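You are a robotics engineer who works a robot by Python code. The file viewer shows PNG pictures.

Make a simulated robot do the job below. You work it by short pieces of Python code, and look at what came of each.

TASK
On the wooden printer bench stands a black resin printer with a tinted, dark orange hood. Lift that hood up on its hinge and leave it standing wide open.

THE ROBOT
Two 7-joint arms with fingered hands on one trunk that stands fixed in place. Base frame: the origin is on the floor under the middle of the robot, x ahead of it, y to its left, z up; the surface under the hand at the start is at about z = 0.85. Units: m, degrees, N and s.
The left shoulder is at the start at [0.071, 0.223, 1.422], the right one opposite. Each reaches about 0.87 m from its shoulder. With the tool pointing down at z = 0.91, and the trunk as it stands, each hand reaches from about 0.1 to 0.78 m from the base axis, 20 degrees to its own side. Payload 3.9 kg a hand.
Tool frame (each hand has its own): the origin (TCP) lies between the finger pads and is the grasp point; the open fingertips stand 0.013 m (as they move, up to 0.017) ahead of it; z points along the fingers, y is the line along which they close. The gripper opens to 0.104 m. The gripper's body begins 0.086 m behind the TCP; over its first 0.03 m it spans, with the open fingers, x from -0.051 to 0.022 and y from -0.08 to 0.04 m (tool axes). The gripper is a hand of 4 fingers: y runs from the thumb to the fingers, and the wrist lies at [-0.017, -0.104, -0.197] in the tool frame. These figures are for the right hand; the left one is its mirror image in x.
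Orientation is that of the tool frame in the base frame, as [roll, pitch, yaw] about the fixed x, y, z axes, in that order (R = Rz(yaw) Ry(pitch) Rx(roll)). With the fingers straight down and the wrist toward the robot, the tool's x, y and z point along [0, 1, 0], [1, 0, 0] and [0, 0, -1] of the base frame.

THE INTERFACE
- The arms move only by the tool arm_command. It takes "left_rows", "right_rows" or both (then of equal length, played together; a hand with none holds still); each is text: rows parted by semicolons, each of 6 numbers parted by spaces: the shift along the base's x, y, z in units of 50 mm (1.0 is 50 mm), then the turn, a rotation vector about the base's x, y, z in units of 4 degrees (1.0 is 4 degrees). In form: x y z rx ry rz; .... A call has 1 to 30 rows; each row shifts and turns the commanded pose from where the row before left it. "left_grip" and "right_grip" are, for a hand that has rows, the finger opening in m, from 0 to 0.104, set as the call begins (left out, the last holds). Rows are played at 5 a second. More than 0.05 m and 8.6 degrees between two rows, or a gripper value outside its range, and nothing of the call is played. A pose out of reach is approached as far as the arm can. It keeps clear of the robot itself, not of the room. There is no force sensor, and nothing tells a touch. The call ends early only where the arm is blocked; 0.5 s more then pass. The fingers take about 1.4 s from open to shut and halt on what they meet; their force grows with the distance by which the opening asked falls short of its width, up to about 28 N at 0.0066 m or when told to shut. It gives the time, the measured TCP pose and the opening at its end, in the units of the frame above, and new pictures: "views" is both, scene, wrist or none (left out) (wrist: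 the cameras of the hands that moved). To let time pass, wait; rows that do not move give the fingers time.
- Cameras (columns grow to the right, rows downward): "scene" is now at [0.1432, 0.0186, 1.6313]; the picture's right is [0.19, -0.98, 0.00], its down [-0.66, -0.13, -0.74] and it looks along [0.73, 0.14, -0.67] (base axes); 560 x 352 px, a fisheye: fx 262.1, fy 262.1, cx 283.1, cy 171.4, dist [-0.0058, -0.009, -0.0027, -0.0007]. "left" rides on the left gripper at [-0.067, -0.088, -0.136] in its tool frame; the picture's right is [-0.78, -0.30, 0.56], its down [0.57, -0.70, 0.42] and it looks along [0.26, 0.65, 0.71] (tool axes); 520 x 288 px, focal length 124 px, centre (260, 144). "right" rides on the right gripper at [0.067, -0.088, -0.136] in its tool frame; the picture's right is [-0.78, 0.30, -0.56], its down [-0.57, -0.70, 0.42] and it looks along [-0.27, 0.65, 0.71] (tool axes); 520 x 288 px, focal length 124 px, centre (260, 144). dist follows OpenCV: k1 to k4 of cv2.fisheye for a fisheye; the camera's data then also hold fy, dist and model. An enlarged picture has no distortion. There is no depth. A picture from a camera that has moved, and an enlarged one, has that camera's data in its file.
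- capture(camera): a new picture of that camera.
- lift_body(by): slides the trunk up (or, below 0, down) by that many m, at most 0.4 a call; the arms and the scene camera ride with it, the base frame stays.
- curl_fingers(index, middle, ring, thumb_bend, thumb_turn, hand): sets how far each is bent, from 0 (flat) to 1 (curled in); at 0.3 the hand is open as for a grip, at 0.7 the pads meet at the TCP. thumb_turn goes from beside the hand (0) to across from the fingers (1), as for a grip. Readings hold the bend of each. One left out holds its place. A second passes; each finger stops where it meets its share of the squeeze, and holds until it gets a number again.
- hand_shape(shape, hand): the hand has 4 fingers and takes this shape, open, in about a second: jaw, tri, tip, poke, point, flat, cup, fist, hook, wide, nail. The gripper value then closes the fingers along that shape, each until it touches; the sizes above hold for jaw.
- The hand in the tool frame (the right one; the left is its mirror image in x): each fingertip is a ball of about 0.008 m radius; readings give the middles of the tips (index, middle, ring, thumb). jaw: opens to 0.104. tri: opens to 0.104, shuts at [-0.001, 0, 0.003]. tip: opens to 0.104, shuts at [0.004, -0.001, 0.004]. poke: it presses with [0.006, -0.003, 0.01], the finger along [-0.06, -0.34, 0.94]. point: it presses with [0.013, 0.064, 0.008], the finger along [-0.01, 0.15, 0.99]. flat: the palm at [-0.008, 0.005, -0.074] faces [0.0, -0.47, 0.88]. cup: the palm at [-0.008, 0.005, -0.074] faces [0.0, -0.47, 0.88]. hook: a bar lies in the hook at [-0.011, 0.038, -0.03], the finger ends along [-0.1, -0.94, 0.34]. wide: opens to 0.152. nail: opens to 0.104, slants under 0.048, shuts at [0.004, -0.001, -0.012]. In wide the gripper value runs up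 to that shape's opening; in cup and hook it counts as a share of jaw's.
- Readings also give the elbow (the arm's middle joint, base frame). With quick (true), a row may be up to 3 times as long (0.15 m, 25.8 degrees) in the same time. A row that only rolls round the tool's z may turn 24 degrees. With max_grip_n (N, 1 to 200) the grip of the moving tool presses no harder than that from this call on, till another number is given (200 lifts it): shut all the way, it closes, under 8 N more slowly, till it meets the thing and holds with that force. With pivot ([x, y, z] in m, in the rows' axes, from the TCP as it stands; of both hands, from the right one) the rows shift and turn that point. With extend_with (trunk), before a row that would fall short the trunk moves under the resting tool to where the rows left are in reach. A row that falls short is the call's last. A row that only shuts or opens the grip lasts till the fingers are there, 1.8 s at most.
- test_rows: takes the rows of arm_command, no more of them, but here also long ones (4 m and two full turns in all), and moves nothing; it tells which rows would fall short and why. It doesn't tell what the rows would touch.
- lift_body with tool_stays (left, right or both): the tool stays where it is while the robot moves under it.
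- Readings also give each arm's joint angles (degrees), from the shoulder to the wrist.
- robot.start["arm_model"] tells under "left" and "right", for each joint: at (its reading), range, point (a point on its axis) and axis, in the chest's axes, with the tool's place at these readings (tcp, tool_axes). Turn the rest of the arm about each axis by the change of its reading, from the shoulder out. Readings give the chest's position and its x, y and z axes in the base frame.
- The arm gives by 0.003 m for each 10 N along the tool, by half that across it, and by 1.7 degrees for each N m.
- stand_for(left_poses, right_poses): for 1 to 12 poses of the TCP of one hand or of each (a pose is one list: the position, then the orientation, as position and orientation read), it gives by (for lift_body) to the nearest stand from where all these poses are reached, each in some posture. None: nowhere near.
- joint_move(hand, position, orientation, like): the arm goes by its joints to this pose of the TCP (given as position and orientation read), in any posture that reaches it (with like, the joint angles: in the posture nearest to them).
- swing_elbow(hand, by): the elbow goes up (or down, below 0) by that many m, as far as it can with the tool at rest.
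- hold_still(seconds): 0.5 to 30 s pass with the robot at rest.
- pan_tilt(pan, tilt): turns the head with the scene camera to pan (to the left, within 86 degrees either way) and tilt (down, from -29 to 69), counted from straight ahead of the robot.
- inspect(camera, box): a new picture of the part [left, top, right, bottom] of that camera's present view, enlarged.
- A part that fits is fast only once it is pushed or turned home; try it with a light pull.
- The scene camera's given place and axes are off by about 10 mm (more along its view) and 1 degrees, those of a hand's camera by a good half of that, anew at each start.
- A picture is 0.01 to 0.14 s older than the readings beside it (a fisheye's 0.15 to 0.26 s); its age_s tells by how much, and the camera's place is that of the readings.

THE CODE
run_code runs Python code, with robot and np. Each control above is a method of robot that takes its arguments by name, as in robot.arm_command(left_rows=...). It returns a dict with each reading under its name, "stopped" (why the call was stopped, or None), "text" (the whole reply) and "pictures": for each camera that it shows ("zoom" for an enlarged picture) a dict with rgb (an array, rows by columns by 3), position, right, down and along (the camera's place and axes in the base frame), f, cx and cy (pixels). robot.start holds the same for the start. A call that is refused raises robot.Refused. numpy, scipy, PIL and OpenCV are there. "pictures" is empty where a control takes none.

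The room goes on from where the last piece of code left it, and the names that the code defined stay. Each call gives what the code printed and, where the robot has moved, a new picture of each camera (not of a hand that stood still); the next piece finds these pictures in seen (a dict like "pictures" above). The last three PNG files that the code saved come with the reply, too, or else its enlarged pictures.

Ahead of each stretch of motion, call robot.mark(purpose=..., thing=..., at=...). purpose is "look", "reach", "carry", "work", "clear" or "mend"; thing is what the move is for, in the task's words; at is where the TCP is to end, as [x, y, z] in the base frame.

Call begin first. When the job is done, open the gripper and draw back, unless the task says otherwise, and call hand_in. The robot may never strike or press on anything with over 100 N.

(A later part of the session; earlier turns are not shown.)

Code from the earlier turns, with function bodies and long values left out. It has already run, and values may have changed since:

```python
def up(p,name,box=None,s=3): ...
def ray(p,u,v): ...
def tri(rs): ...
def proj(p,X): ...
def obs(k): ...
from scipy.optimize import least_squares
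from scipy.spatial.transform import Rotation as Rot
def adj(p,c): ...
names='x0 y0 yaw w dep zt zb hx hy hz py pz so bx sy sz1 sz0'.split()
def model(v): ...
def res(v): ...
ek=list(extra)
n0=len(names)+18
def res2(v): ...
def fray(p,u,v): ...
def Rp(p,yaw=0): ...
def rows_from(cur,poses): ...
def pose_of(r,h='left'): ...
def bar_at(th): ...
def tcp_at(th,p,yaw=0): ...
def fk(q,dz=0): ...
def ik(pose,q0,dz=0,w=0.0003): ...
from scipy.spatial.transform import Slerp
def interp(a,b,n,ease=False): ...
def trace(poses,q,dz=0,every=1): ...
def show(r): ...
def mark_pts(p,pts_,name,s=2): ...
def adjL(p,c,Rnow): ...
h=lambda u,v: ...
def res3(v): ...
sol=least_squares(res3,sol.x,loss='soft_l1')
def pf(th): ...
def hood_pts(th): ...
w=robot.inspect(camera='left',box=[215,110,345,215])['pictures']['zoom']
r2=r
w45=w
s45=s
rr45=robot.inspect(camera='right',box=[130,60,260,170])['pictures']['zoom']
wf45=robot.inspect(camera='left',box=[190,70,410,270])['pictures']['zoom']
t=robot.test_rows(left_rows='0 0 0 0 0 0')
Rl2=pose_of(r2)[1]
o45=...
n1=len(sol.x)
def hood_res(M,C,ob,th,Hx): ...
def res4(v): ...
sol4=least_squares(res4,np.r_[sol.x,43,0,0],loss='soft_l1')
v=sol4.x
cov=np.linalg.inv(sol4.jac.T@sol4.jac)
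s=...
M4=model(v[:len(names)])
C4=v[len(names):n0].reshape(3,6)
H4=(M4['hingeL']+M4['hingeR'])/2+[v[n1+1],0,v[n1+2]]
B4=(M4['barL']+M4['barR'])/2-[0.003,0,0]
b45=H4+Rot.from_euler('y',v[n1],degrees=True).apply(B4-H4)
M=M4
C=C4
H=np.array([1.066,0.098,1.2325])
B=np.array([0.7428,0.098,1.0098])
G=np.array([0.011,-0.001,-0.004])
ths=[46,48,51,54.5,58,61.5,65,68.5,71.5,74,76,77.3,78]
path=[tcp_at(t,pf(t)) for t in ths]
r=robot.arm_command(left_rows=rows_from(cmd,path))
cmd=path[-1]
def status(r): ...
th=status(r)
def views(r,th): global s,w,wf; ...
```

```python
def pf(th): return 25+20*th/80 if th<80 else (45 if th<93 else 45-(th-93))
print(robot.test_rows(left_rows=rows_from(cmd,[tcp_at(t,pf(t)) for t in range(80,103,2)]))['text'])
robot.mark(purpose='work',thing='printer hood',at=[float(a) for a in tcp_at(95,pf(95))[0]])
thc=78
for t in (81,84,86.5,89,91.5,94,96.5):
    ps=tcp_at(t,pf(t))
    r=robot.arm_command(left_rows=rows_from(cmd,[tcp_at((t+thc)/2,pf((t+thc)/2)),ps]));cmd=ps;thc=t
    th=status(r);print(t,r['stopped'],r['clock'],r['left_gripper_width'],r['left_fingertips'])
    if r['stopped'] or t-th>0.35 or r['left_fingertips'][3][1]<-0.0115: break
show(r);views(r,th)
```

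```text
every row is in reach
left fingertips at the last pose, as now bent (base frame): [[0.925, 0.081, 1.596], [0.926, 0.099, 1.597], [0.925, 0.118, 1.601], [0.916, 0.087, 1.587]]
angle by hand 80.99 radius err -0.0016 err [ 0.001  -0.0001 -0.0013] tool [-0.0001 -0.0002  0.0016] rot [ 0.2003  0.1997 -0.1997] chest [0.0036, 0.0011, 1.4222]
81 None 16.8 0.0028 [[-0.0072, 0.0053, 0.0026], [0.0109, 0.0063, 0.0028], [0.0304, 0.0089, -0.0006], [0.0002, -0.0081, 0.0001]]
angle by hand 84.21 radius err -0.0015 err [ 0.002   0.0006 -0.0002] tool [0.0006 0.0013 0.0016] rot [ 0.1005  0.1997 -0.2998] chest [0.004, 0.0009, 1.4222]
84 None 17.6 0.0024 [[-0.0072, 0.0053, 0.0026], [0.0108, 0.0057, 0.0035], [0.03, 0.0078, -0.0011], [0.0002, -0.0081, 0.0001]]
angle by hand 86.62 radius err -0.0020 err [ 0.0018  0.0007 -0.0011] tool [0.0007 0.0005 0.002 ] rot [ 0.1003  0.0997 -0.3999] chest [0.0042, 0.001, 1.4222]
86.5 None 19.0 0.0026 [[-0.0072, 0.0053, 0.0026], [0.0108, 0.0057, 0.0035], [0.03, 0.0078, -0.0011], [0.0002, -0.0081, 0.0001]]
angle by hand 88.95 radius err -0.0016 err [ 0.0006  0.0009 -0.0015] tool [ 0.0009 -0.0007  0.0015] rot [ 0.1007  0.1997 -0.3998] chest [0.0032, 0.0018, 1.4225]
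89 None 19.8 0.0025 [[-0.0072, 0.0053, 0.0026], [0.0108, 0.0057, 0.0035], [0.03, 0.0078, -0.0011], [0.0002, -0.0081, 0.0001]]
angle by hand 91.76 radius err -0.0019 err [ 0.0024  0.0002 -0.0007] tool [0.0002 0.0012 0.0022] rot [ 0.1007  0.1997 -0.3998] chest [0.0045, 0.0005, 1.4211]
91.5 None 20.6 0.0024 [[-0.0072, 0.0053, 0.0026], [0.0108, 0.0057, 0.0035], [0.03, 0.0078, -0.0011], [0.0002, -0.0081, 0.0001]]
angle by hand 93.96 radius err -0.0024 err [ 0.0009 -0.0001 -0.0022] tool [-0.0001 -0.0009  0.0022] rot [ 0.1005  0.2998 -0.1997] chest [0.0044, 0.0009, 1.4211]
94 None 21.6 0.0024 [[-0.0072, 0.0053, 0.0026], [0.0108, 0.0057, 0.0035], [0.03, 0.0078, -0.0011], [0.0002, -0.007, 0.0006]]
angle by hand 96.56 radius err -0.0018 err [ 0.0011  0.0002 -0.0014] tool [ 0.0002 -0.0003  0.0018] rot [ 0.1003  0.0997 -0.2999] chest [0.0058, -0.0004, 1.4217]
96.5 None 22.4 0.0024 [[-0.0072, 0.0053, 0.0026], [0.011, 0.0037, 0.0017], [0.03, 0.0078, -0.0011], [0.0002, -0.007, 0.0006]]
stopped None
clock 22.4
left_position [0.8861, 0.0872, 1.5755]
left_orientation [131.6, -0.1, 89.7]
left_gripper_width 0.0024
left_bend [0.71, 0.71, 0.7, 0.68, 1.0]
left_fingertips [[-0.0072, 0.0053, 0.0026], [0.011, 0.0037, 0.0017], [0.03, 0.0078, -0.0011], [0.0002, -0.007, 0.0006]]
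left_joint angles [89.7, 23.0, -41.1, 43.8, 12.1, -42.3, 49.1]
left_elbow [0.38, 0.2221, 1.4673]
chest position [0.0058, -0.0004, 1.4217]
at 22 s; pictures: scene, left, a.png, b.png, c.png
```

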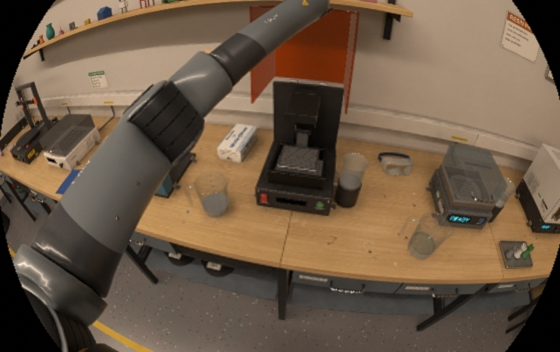

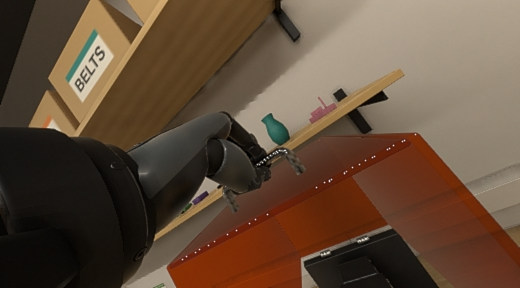

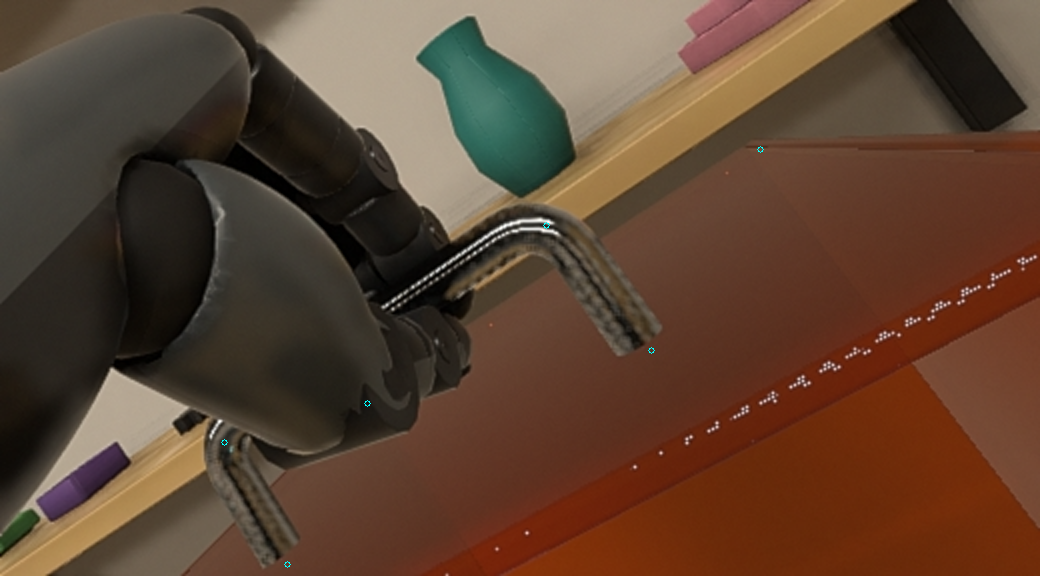

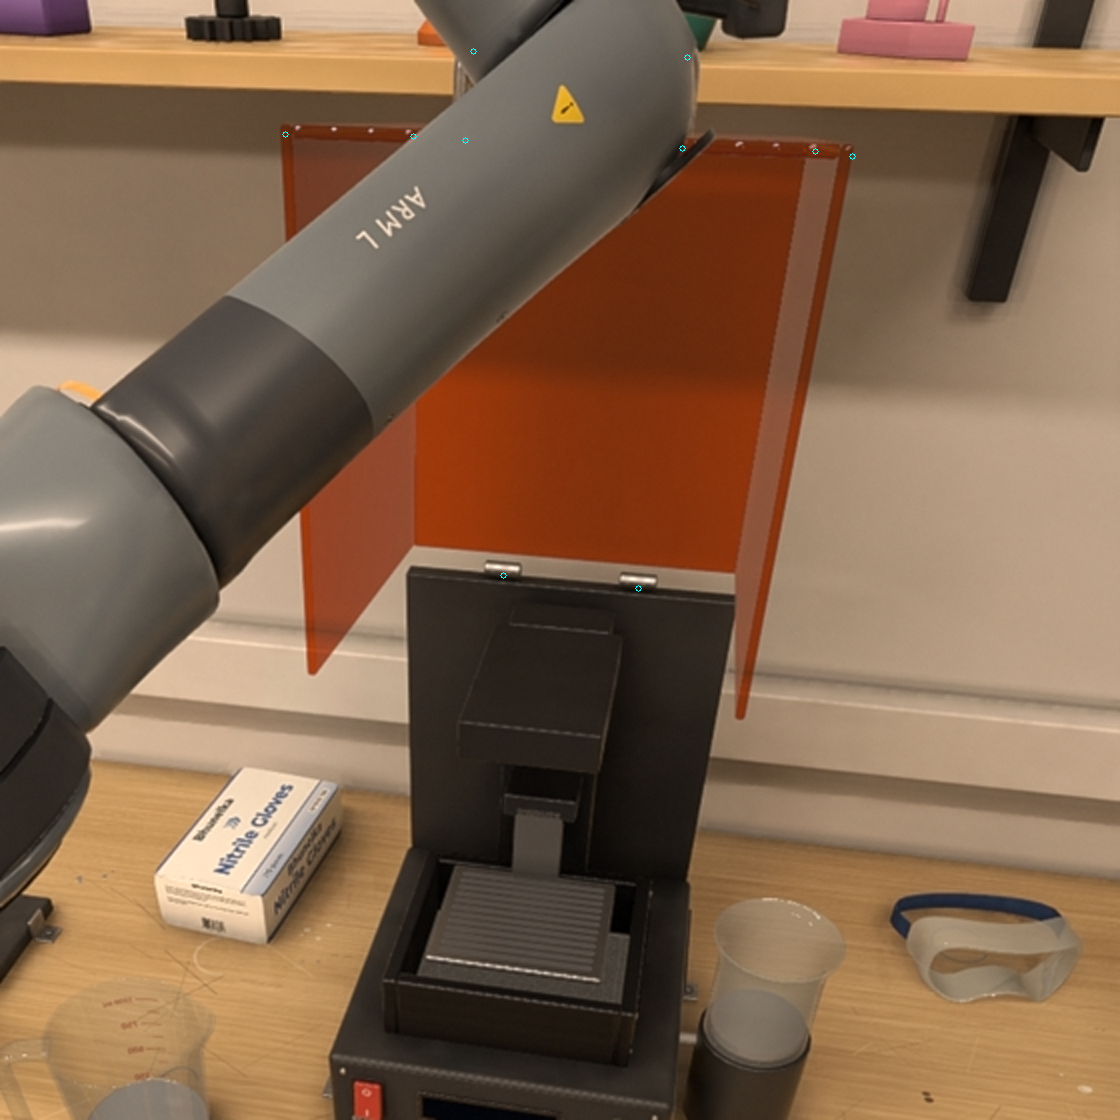

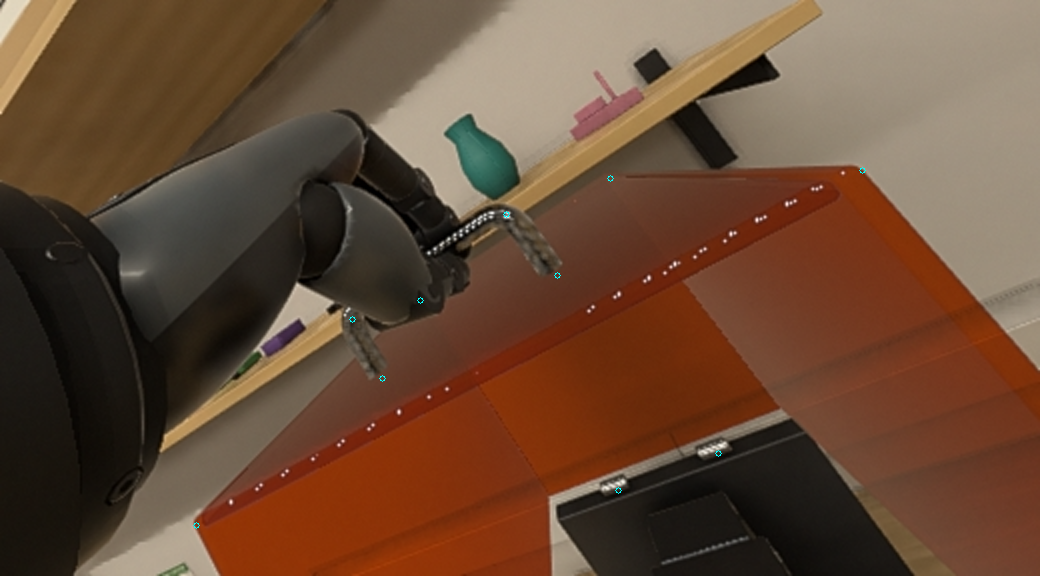

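```python
r3=r;w97=w;s97=s;wf97=wf
p,R=pose_of(r)
q=adjL(w,C[2],R)
for uv in [(470,370),(455,390),(420,425),(370,445),(290,468),(240,440),(180,405),(115,372)]:
    o,d=ray(q,*h(*uv));o=R.inv().apply(o-p);d=R.inv().apply(d)
    print(uv,o+d*(0-o[0])/d[0])
for th_,p_ in((97,41.5),(100,38),(102,36),(104,33)):
    e=H+Rot.from_euler('y',th_,degrees=True).apply((M['BFL']+M['BFR'])/2-H);t=tcp_at(th_,p_)
    print(th_,p_,'edge in tool',t[1].inv().apply(e-t[0]))
for th_ in (99,101,102,103,104):
    for p_ in (42,38,34,30):
        for dz in (0,0.06):
            qq,e,J=ik(tcp_at(th_,p_),np.array(r['left_joint angles']),dz,1e-5)
            print(th_,p_,dz,round(e,4),round(qq[3]),end=' | ')
    print()
rr97=robot.inspect(camera='right',box=[150,10,330,150])['pictures']['zoom']
mark_pts(adj(rr97,C[1]),hood_pts(97),'a.png')
```

```text
(470, 370) [ 0.     -0.0079  0.026 ]
(455, 390) [ 0.     -0.0174  0.0119]
(420, 425) [ 0.     -0.0313 -0.0115]
(370, 445) [ 0.     -0.0393 -0.0323]
(290, 468) [ 0.     -0.0468 -0.0554]
(240, 440) [ 0.     -0.044  -0.0651]
(180, 405) [ 0.     -0.0408 -0.0755]
(115, 372) [ 0.     -0.0385 -0.0855]
97 41.5 edge in tool [ 0.0098 -0.0646 -0.0286]
100 38 edge in tool [ 0.0098 -0.0614 -0.0357]
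102 36 edge in tool [ 0.0098 -0.0591 -0.0398]
104 33 edge in tool [ 0.0098 -0.0557 -0.0447]
99 42 0 0.0 26 | 99 42 0.06 0.0 39 | 99 38 0 0.0 33 | 99 38 0.06 0.0 42 | 99 34 0 0.0 36 | 99 34 0.06 0.0 43 | 99 30 0 0.0 37 | 99 30 0.06 0.0 42 | 
101 42 0 0.0025 21 | 101 42 0.06 0.0 28 | 101 38 0 0.0 17 | 101 38 0.06 0.0 32 | 101 34 0 0.0 22 | 101 34 0.06 0.0 33 | 101 30 0 0.0 25 | 101 30 0.06 0.0 34 | 
102 42 0 0.0076 21 | 102 42 0.06 0.0 17 | 102 38 0 0.0022 20 | 102 38 0.06 0.0 24 | 102 34 0 0.0 16 | 102 34 0.06 0.0 27 | 102 30 0 0.0 14 | 102 30 0.06 0.0 28 | 
103 42 0 0.0128 21 | 103 42 0.06 0.0008 21 | 103 38 0 0.0077 20 | 103 38 0.06 0.0 15 | 103 34 0 0.0036 18 | 103 34 0.06 0.0 18 | 103 30 0 0.001 15 | 103 30 0.06 0.0 20 | 
104 42 0 0.0181 21 | 104 42 0.06 0.0062 20 | 104 38 0 0.0134 20 | 104 38 0.06 0.0019 18 | 104 34 0 0.0098 17 | 104 34 0.06 0.0 15 | 104 30 0 0.0075 15 | 104 30 0.06 0.0 12 |
at 22 s; pictures: a.png
```

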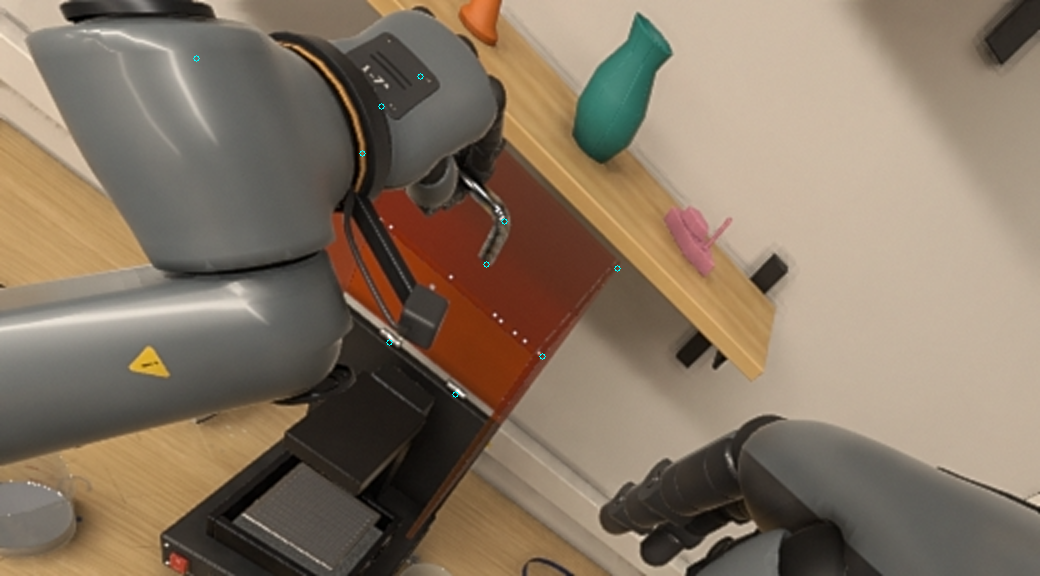

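```python
robot.mark(purpose='work',thing='printer hood',at=[float(a) for a in tcp_at(102,pf(102))[0]])
for t in (99,101,102.3):
    ps=tcp_at(t,pf(t))
    rows=rows_from(cmd,[tcp_at((t+thc)/2,pf((t+thc)/2)),ps])
    tt=robot.test_rows(left_rows=rows)['text']
    if not tt.startswith('every'): print(tt);break
    r=robot.arm_command(left_rows=rows);cmd=ps;thc=t
    th=status(r);print(t,r['stopped'],r['clock'],r['left_gripper_width'],r['left_fingertips'])
    if r['stopped'] or t-th>0.35 or r['left_fingertips'][3][1]<-0.0105: break
show(r);views(r,th)
```

```text
angle by hand 99.28 radius err -0.0014 err [ 0.0023 -0.     -0.0004] tool [0.     0.0011 0.002 ] rot [-0.1995  0.2005 -0.3003] chest [0.004, -0.0008, 1.4222]
99 None 23.2 0.0021 [[-0.0062, 0.0037, 0.0034], [0.011, 0.0037, 0.0017], [0.0294, 0.0065, -0.001], [0.0002, -0.007, 0.0006]]
angle by hand 101.19 radius err -0.0023 err [ 0.002   0.0009 -0.0016] tool [ 0.0009 -0.0001  0.0026] rot [ 0.2007  0.3997 -0.1993] chest [0.0043, -0.0003, 1.4222]
101 None 24.2 0.0017 [[-0.0062, 0.0037, 0.0034], [0.011, 0.0037, 0.0017], [0.0294, 0.0065, -0.001], [0.0002, -0.007, 0.0006]]
angle by hand 102.54 radius err -0.0034 err [ 0.0027 -0.0002 -0.0025] tool [-0.0002 -0.0004  0.0037] rot [-0.1993  0.4003 -0.2007] chest [0.0049, -0.0, 1.422]
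102.3 None 26.3 0.0008 [[-0.0062, 0.0037, 0.0034], [0.0112, 0.0029, 0.0016], [0.0301, 0.0057, -0.001], [0.0002, -0.007, 0.0006]]
stopped None
clock 26.3
left_position [0.9238, 0.0868, 1.5917]
left_orientation [126.1, 0.2, 89.8]
left_gripper_width 0.0008
left_bend [0.71, 0.72, 0.71, 0.68, 1.0]
left_fingertips [[-0.0062, 0.0037, 0.0034], [0.0112, 0.0029, 0.0016], [0.0301, 0.0057, -0.001], [0.0002, -0.007, 0.0006]]
left_joint angles [108.8, 18.1, -120.9, 18.1, 61.4, -16.8, 79.0]
left_elbow [0.3725, 0.1708, 1.5151]
chest position [0.0049, -0.0, 1.422]
at 26 s; pictures: scene, left, a.png, b.png, c.png
```

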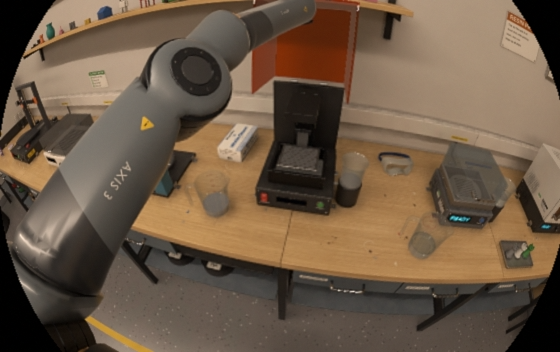

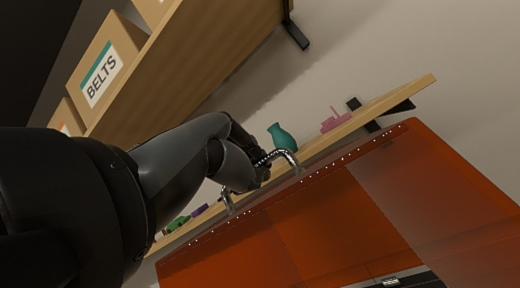

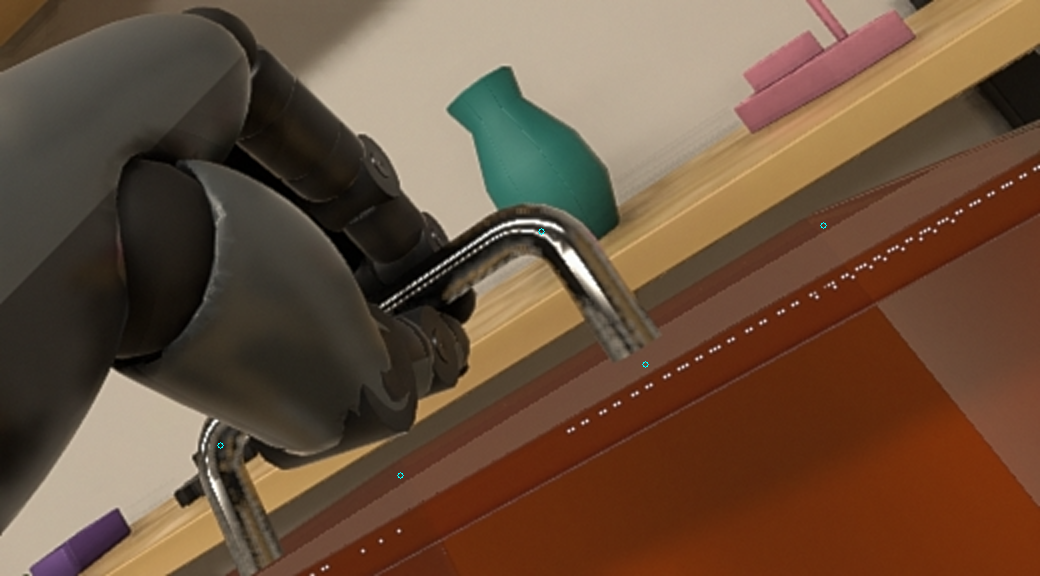

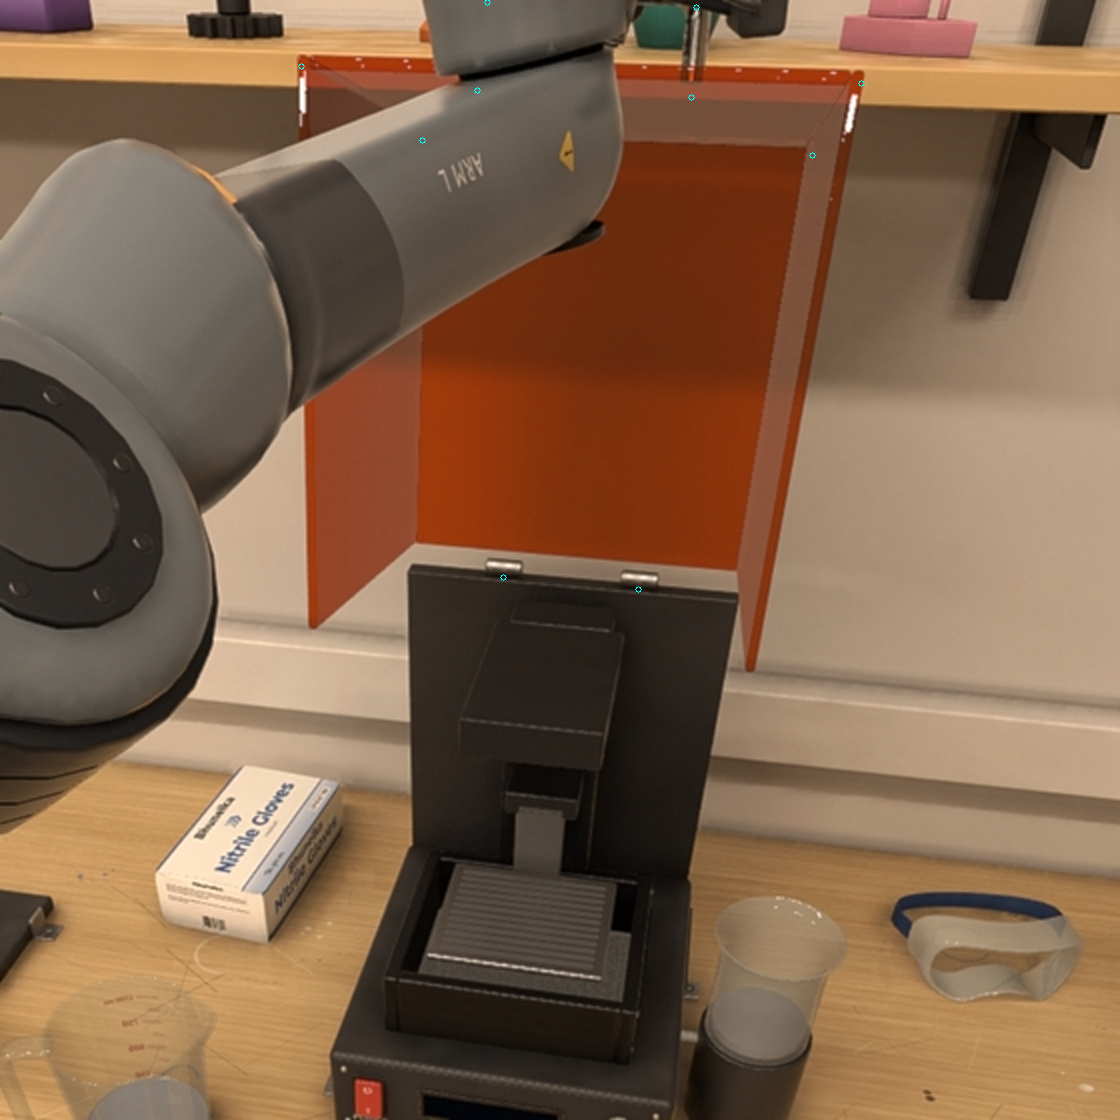

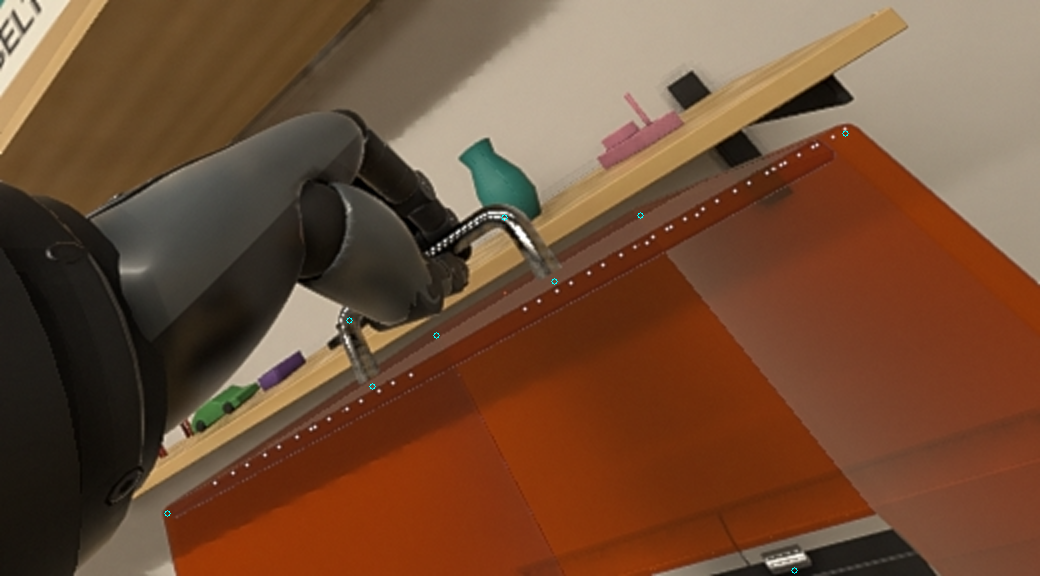

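```python
r4=r;s102=s;w102=w;wf102=wf
robot.mark(purpose='clear',thing='handle of the printer hood',at=[float(a) for a in cmd[0]])
r=robot.arm_command(left_rows='; '.join(['0 0 0 0 0 0']*6),left_grip=0.024)
th=status(r);show(r);views(r,102.54)
```

```text
angle by hand 101.95 radius err 0.0017 err [-0.0029  0.0001  0.0007] tool [ 0.0001 -0.0011 -0.0028] rot [-0.  -0.  -0.1] chest [0.0008, -0.0002, 1.4215]
stopped None
clock 28.6
left_position [0.9182, 0.0871, 1.5949]
left_orientation [125.7, 0.0, 89.9]
left_gripper_width 0.0237
left_bend [0.61, 0.61, 0.61, 0.61, 1.0]
left_fingertips [[-0.0092, 0.0201, 0.0044], [0.0117, 0.0204, 0.0038], [0.0302, 0.0203, 0.0], [0.0006, -0.021, 0.003]]
left_joint angles [109.1, 17.9, -123.1, 18.0, 62.7, -16.7, 79.7]
left_elbow [0.3681, 0.1706, 1.5152]
chest position [0.0008, -0.0002, 1.4215]
at 29 s; pictures: scene, right, left, a.png, b.png, c.png
```

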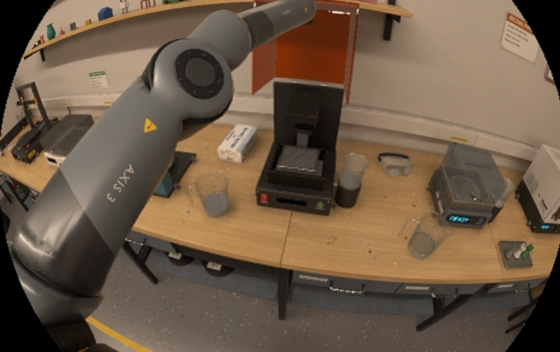

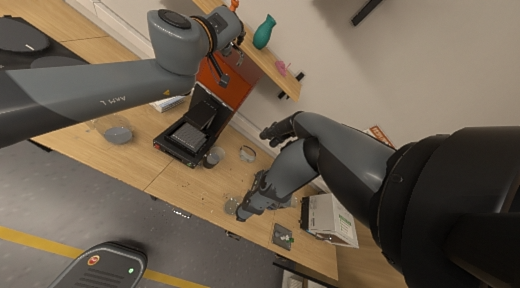

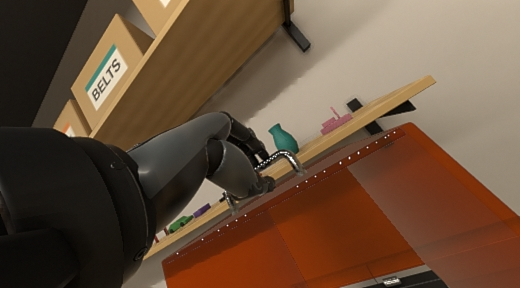

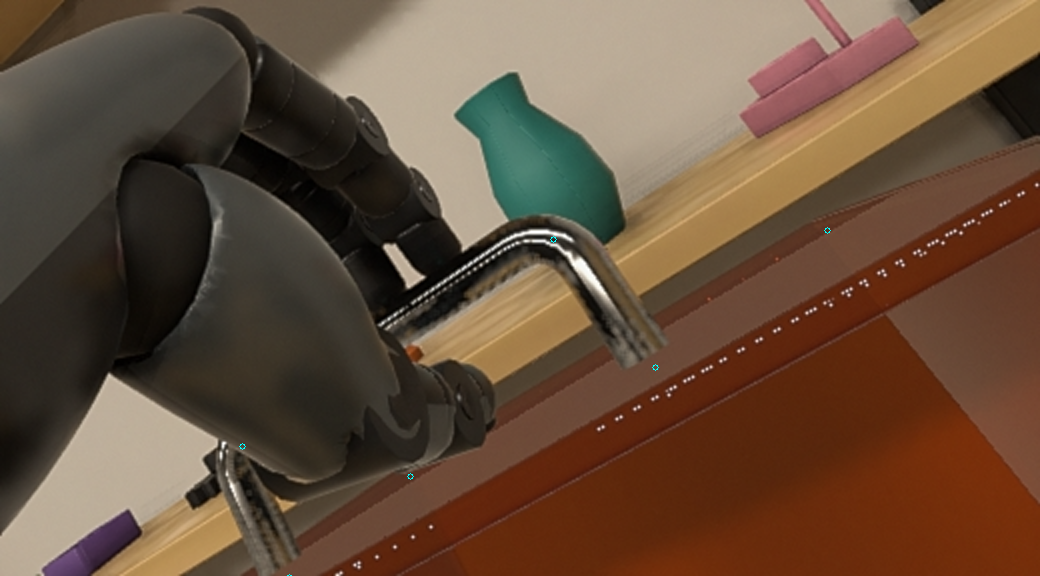

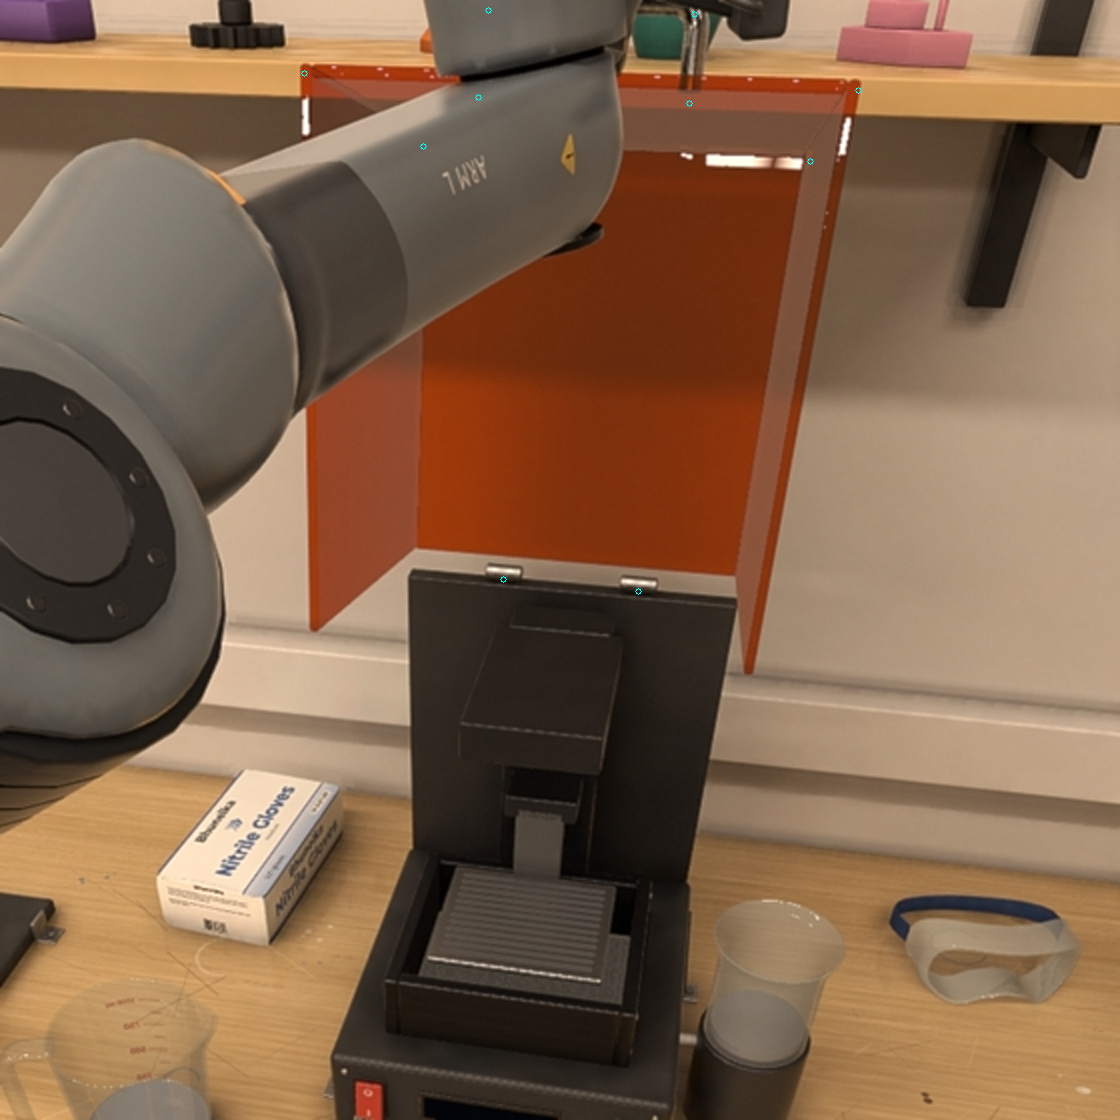

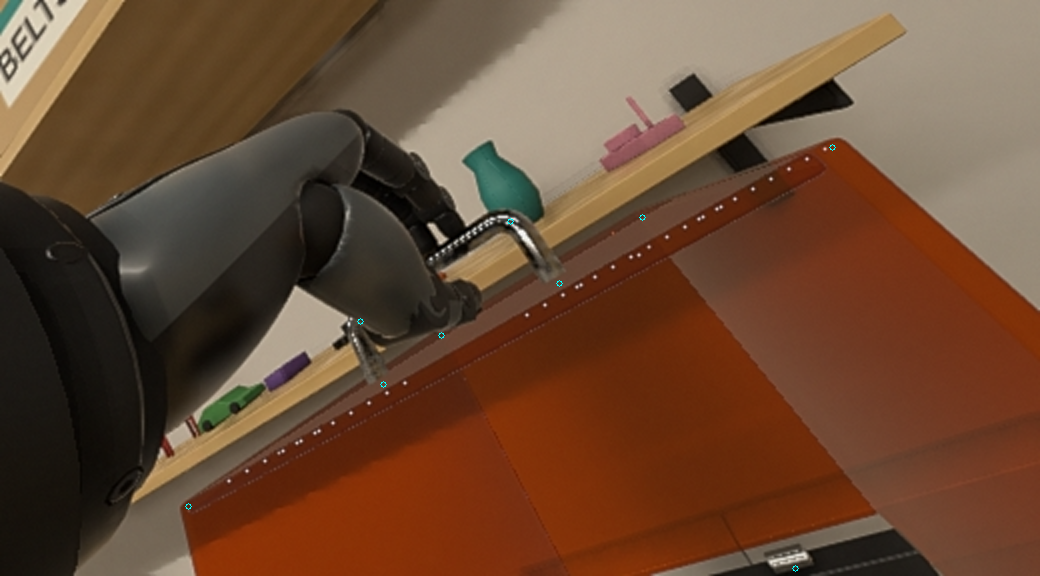

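```python
p0_,R0_=cmd;zt=R0_.apply([0,0,1])
a=[p0_-zt*d for d in (0.008,0.022,0.042)]
a+= [a[-1]+np.array(d) for d in ([-0.028,0.002,0.012],[-0.062,0.007,0.017],[-0.098,0.015,0.018],[-0.13,0.025,0.015])]
path1=[(x,R0_) for x in a]
end=(np.array([0.58,0.26,1.56]),Rp(42))
ts=[0.15,0.32,0.5,0.66,0.8,0.9,0.97,1.0]
sl=Slerp([0,1],Rot.concatenate([R0_,end[1]]))
path2=[(a[-1]+(end[0]-a[-1])*t,sl(t)) for t in ts]
tt=robot.test_rows(left_rows=rows_from(cmd,path1+path2))['text'];print(tt)
if tt.startswith('every'):
    robot.mark(purpose='clear',thing='handle of the printer hood',at=[float(x) for x in end[0]])
    r=robot.arm_command(left_rows=rows_from(cmd,path1));show(r);cmd=path1[-1]
    if r['stopped'] is None and np.linalg.norm(pose_of(r)[0]-cmd[0])<0.01:
        r=robot.arm_command(left_rows=rows_from(cmd,path2),left_grip=0.104);show(r);cmd=end
s=robot.inspect(camera='scene',box=[200,0,400,230])['pictures']['zoom'];sE=s
mark_pts(adj(s,C[0]),hood_pts(102.54),'b.png')
rrE=robot.inspect(camera='right',box=[130,20,310,180])['pictures']['zoom']
mark_pts(adj(rrE,C[1]),hood_pts(102.54),'a.png')
```

```text
every row is in reach
left fingertips at the last pose, as now bent (base frame): [[0.597, 0.252, 1.573], [0.597, 0.272, 1.573], [0.594, 0.292, 1.576], [0.568, 0.261, 1.543]]
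stopped None
clock 30.6
left_position [0.7554, 0.1138, 1.6365]
left_orientation [125.4, 0.0, 89.8]
left_gripper_width 0.0239
left_bend [0.61, 0.61, 0.61, 0.61, 1.0]
left_fingertips [[-0.0092, 0.0201, 0.0044], [0.0117, 0.0204, 0.0038], [0.0302, 0.0203, 0.0], [0.0006, -0.021, 0.003]]
left_joint angles [106.6, 63.0, -83.7, 92.2, 25.4, -50.9, 85.8]
left_elbow [0.3035, 0.3737, 1.5666]
chest position [0.0009, -0.0003, 1.4217]
stopped None
clock 33.5
left_position [0.5778, 0.2617, 1.561]
left_orientation [131.7, 0.0, 89.7]
left_gripper_width 0.1028
left_bend [0.31, 0.3, 0.3, 0.3, 0.98]
left_fingertips [[-0.0114, 0.057, 0.0031], [0.0108, 0.0592, 0.0034], [0.0346, 0.0593, -0.0008], [-0.0003, -0.0603, 0.0013]]
left_joint angles [97.6, 112.0, -80.2, 136.3, 32.3, -44.2, 84.3]
left_elbow [0.096, 0.4929, 1.538]
chest position [0.0002, -0.001, 1.423]
at 34 s; pictures: scene, left, b.png, a.png
```

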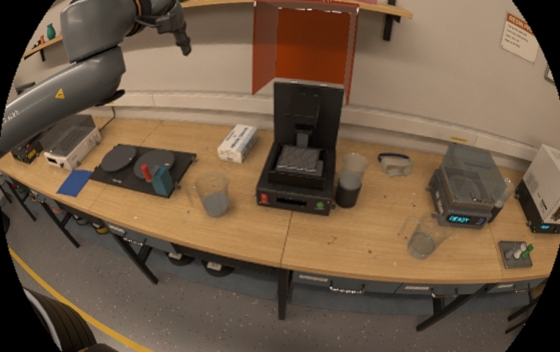

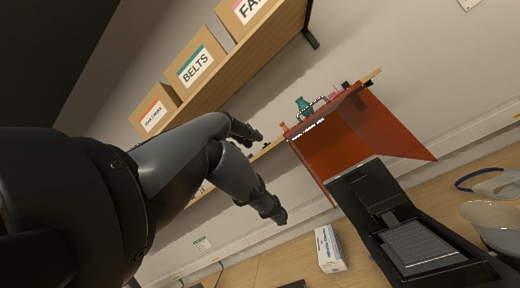

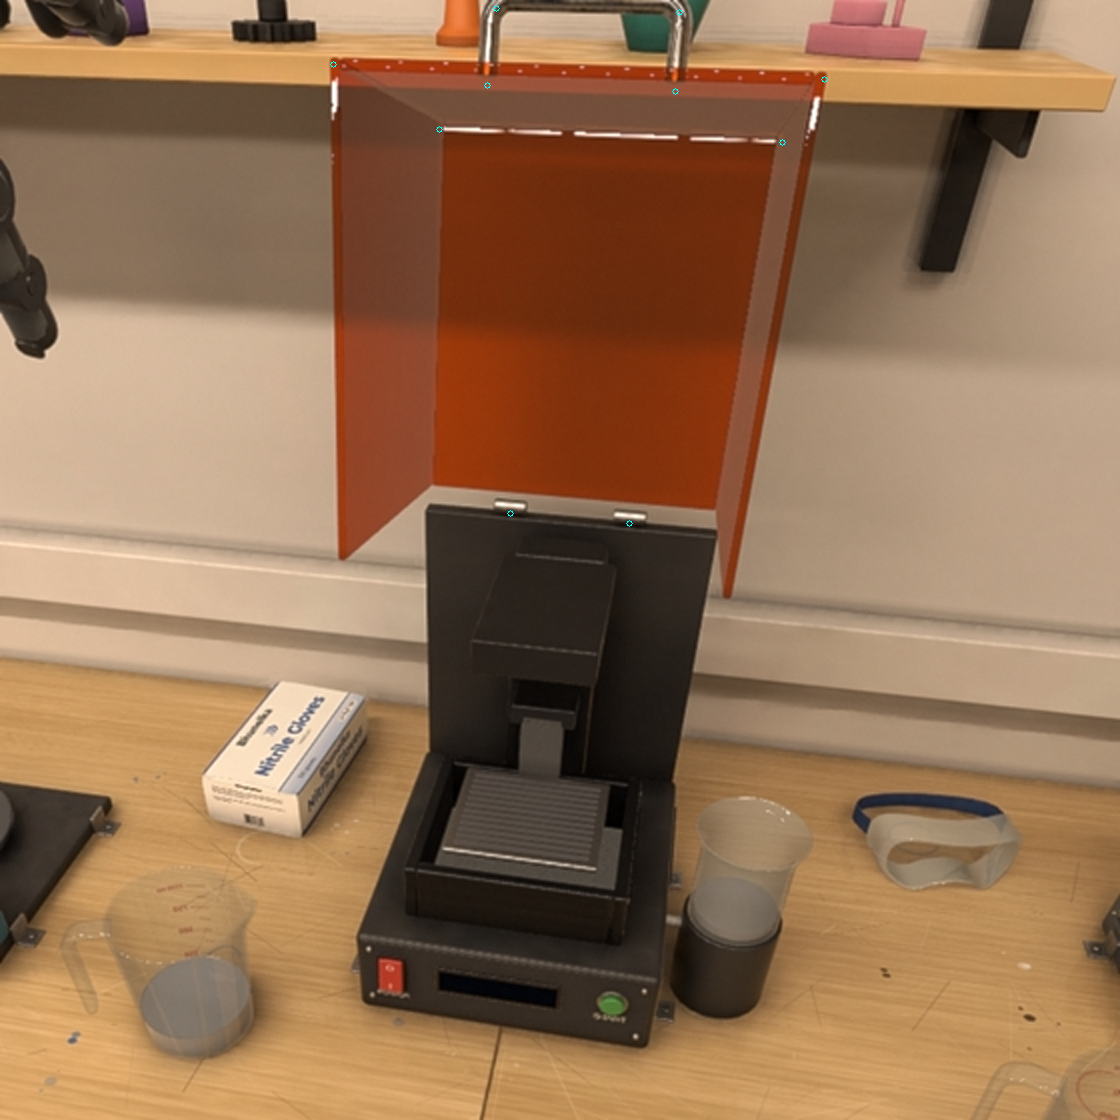

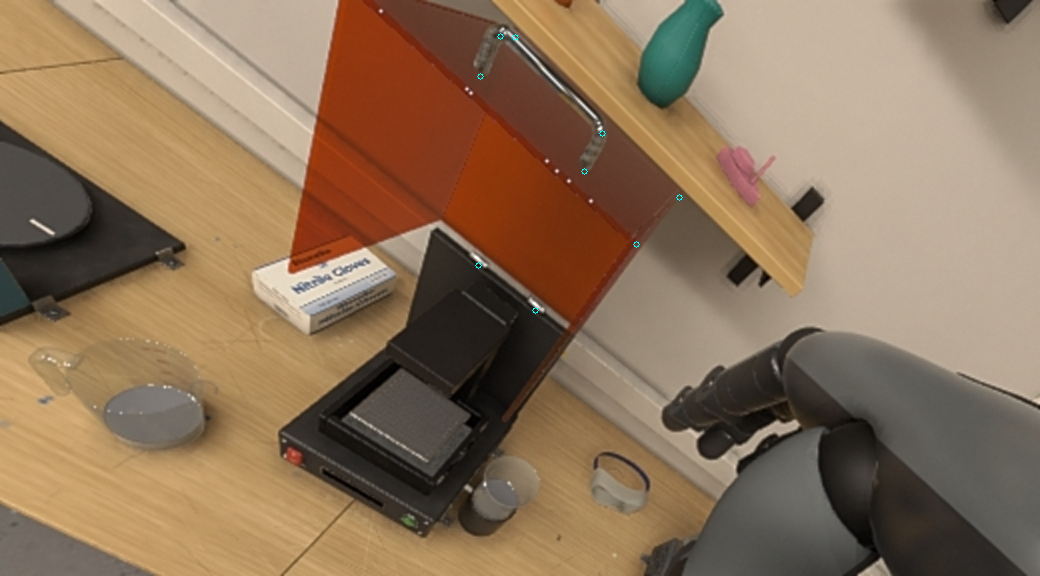

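Request:
hand_in()

```text
Handed in.
```

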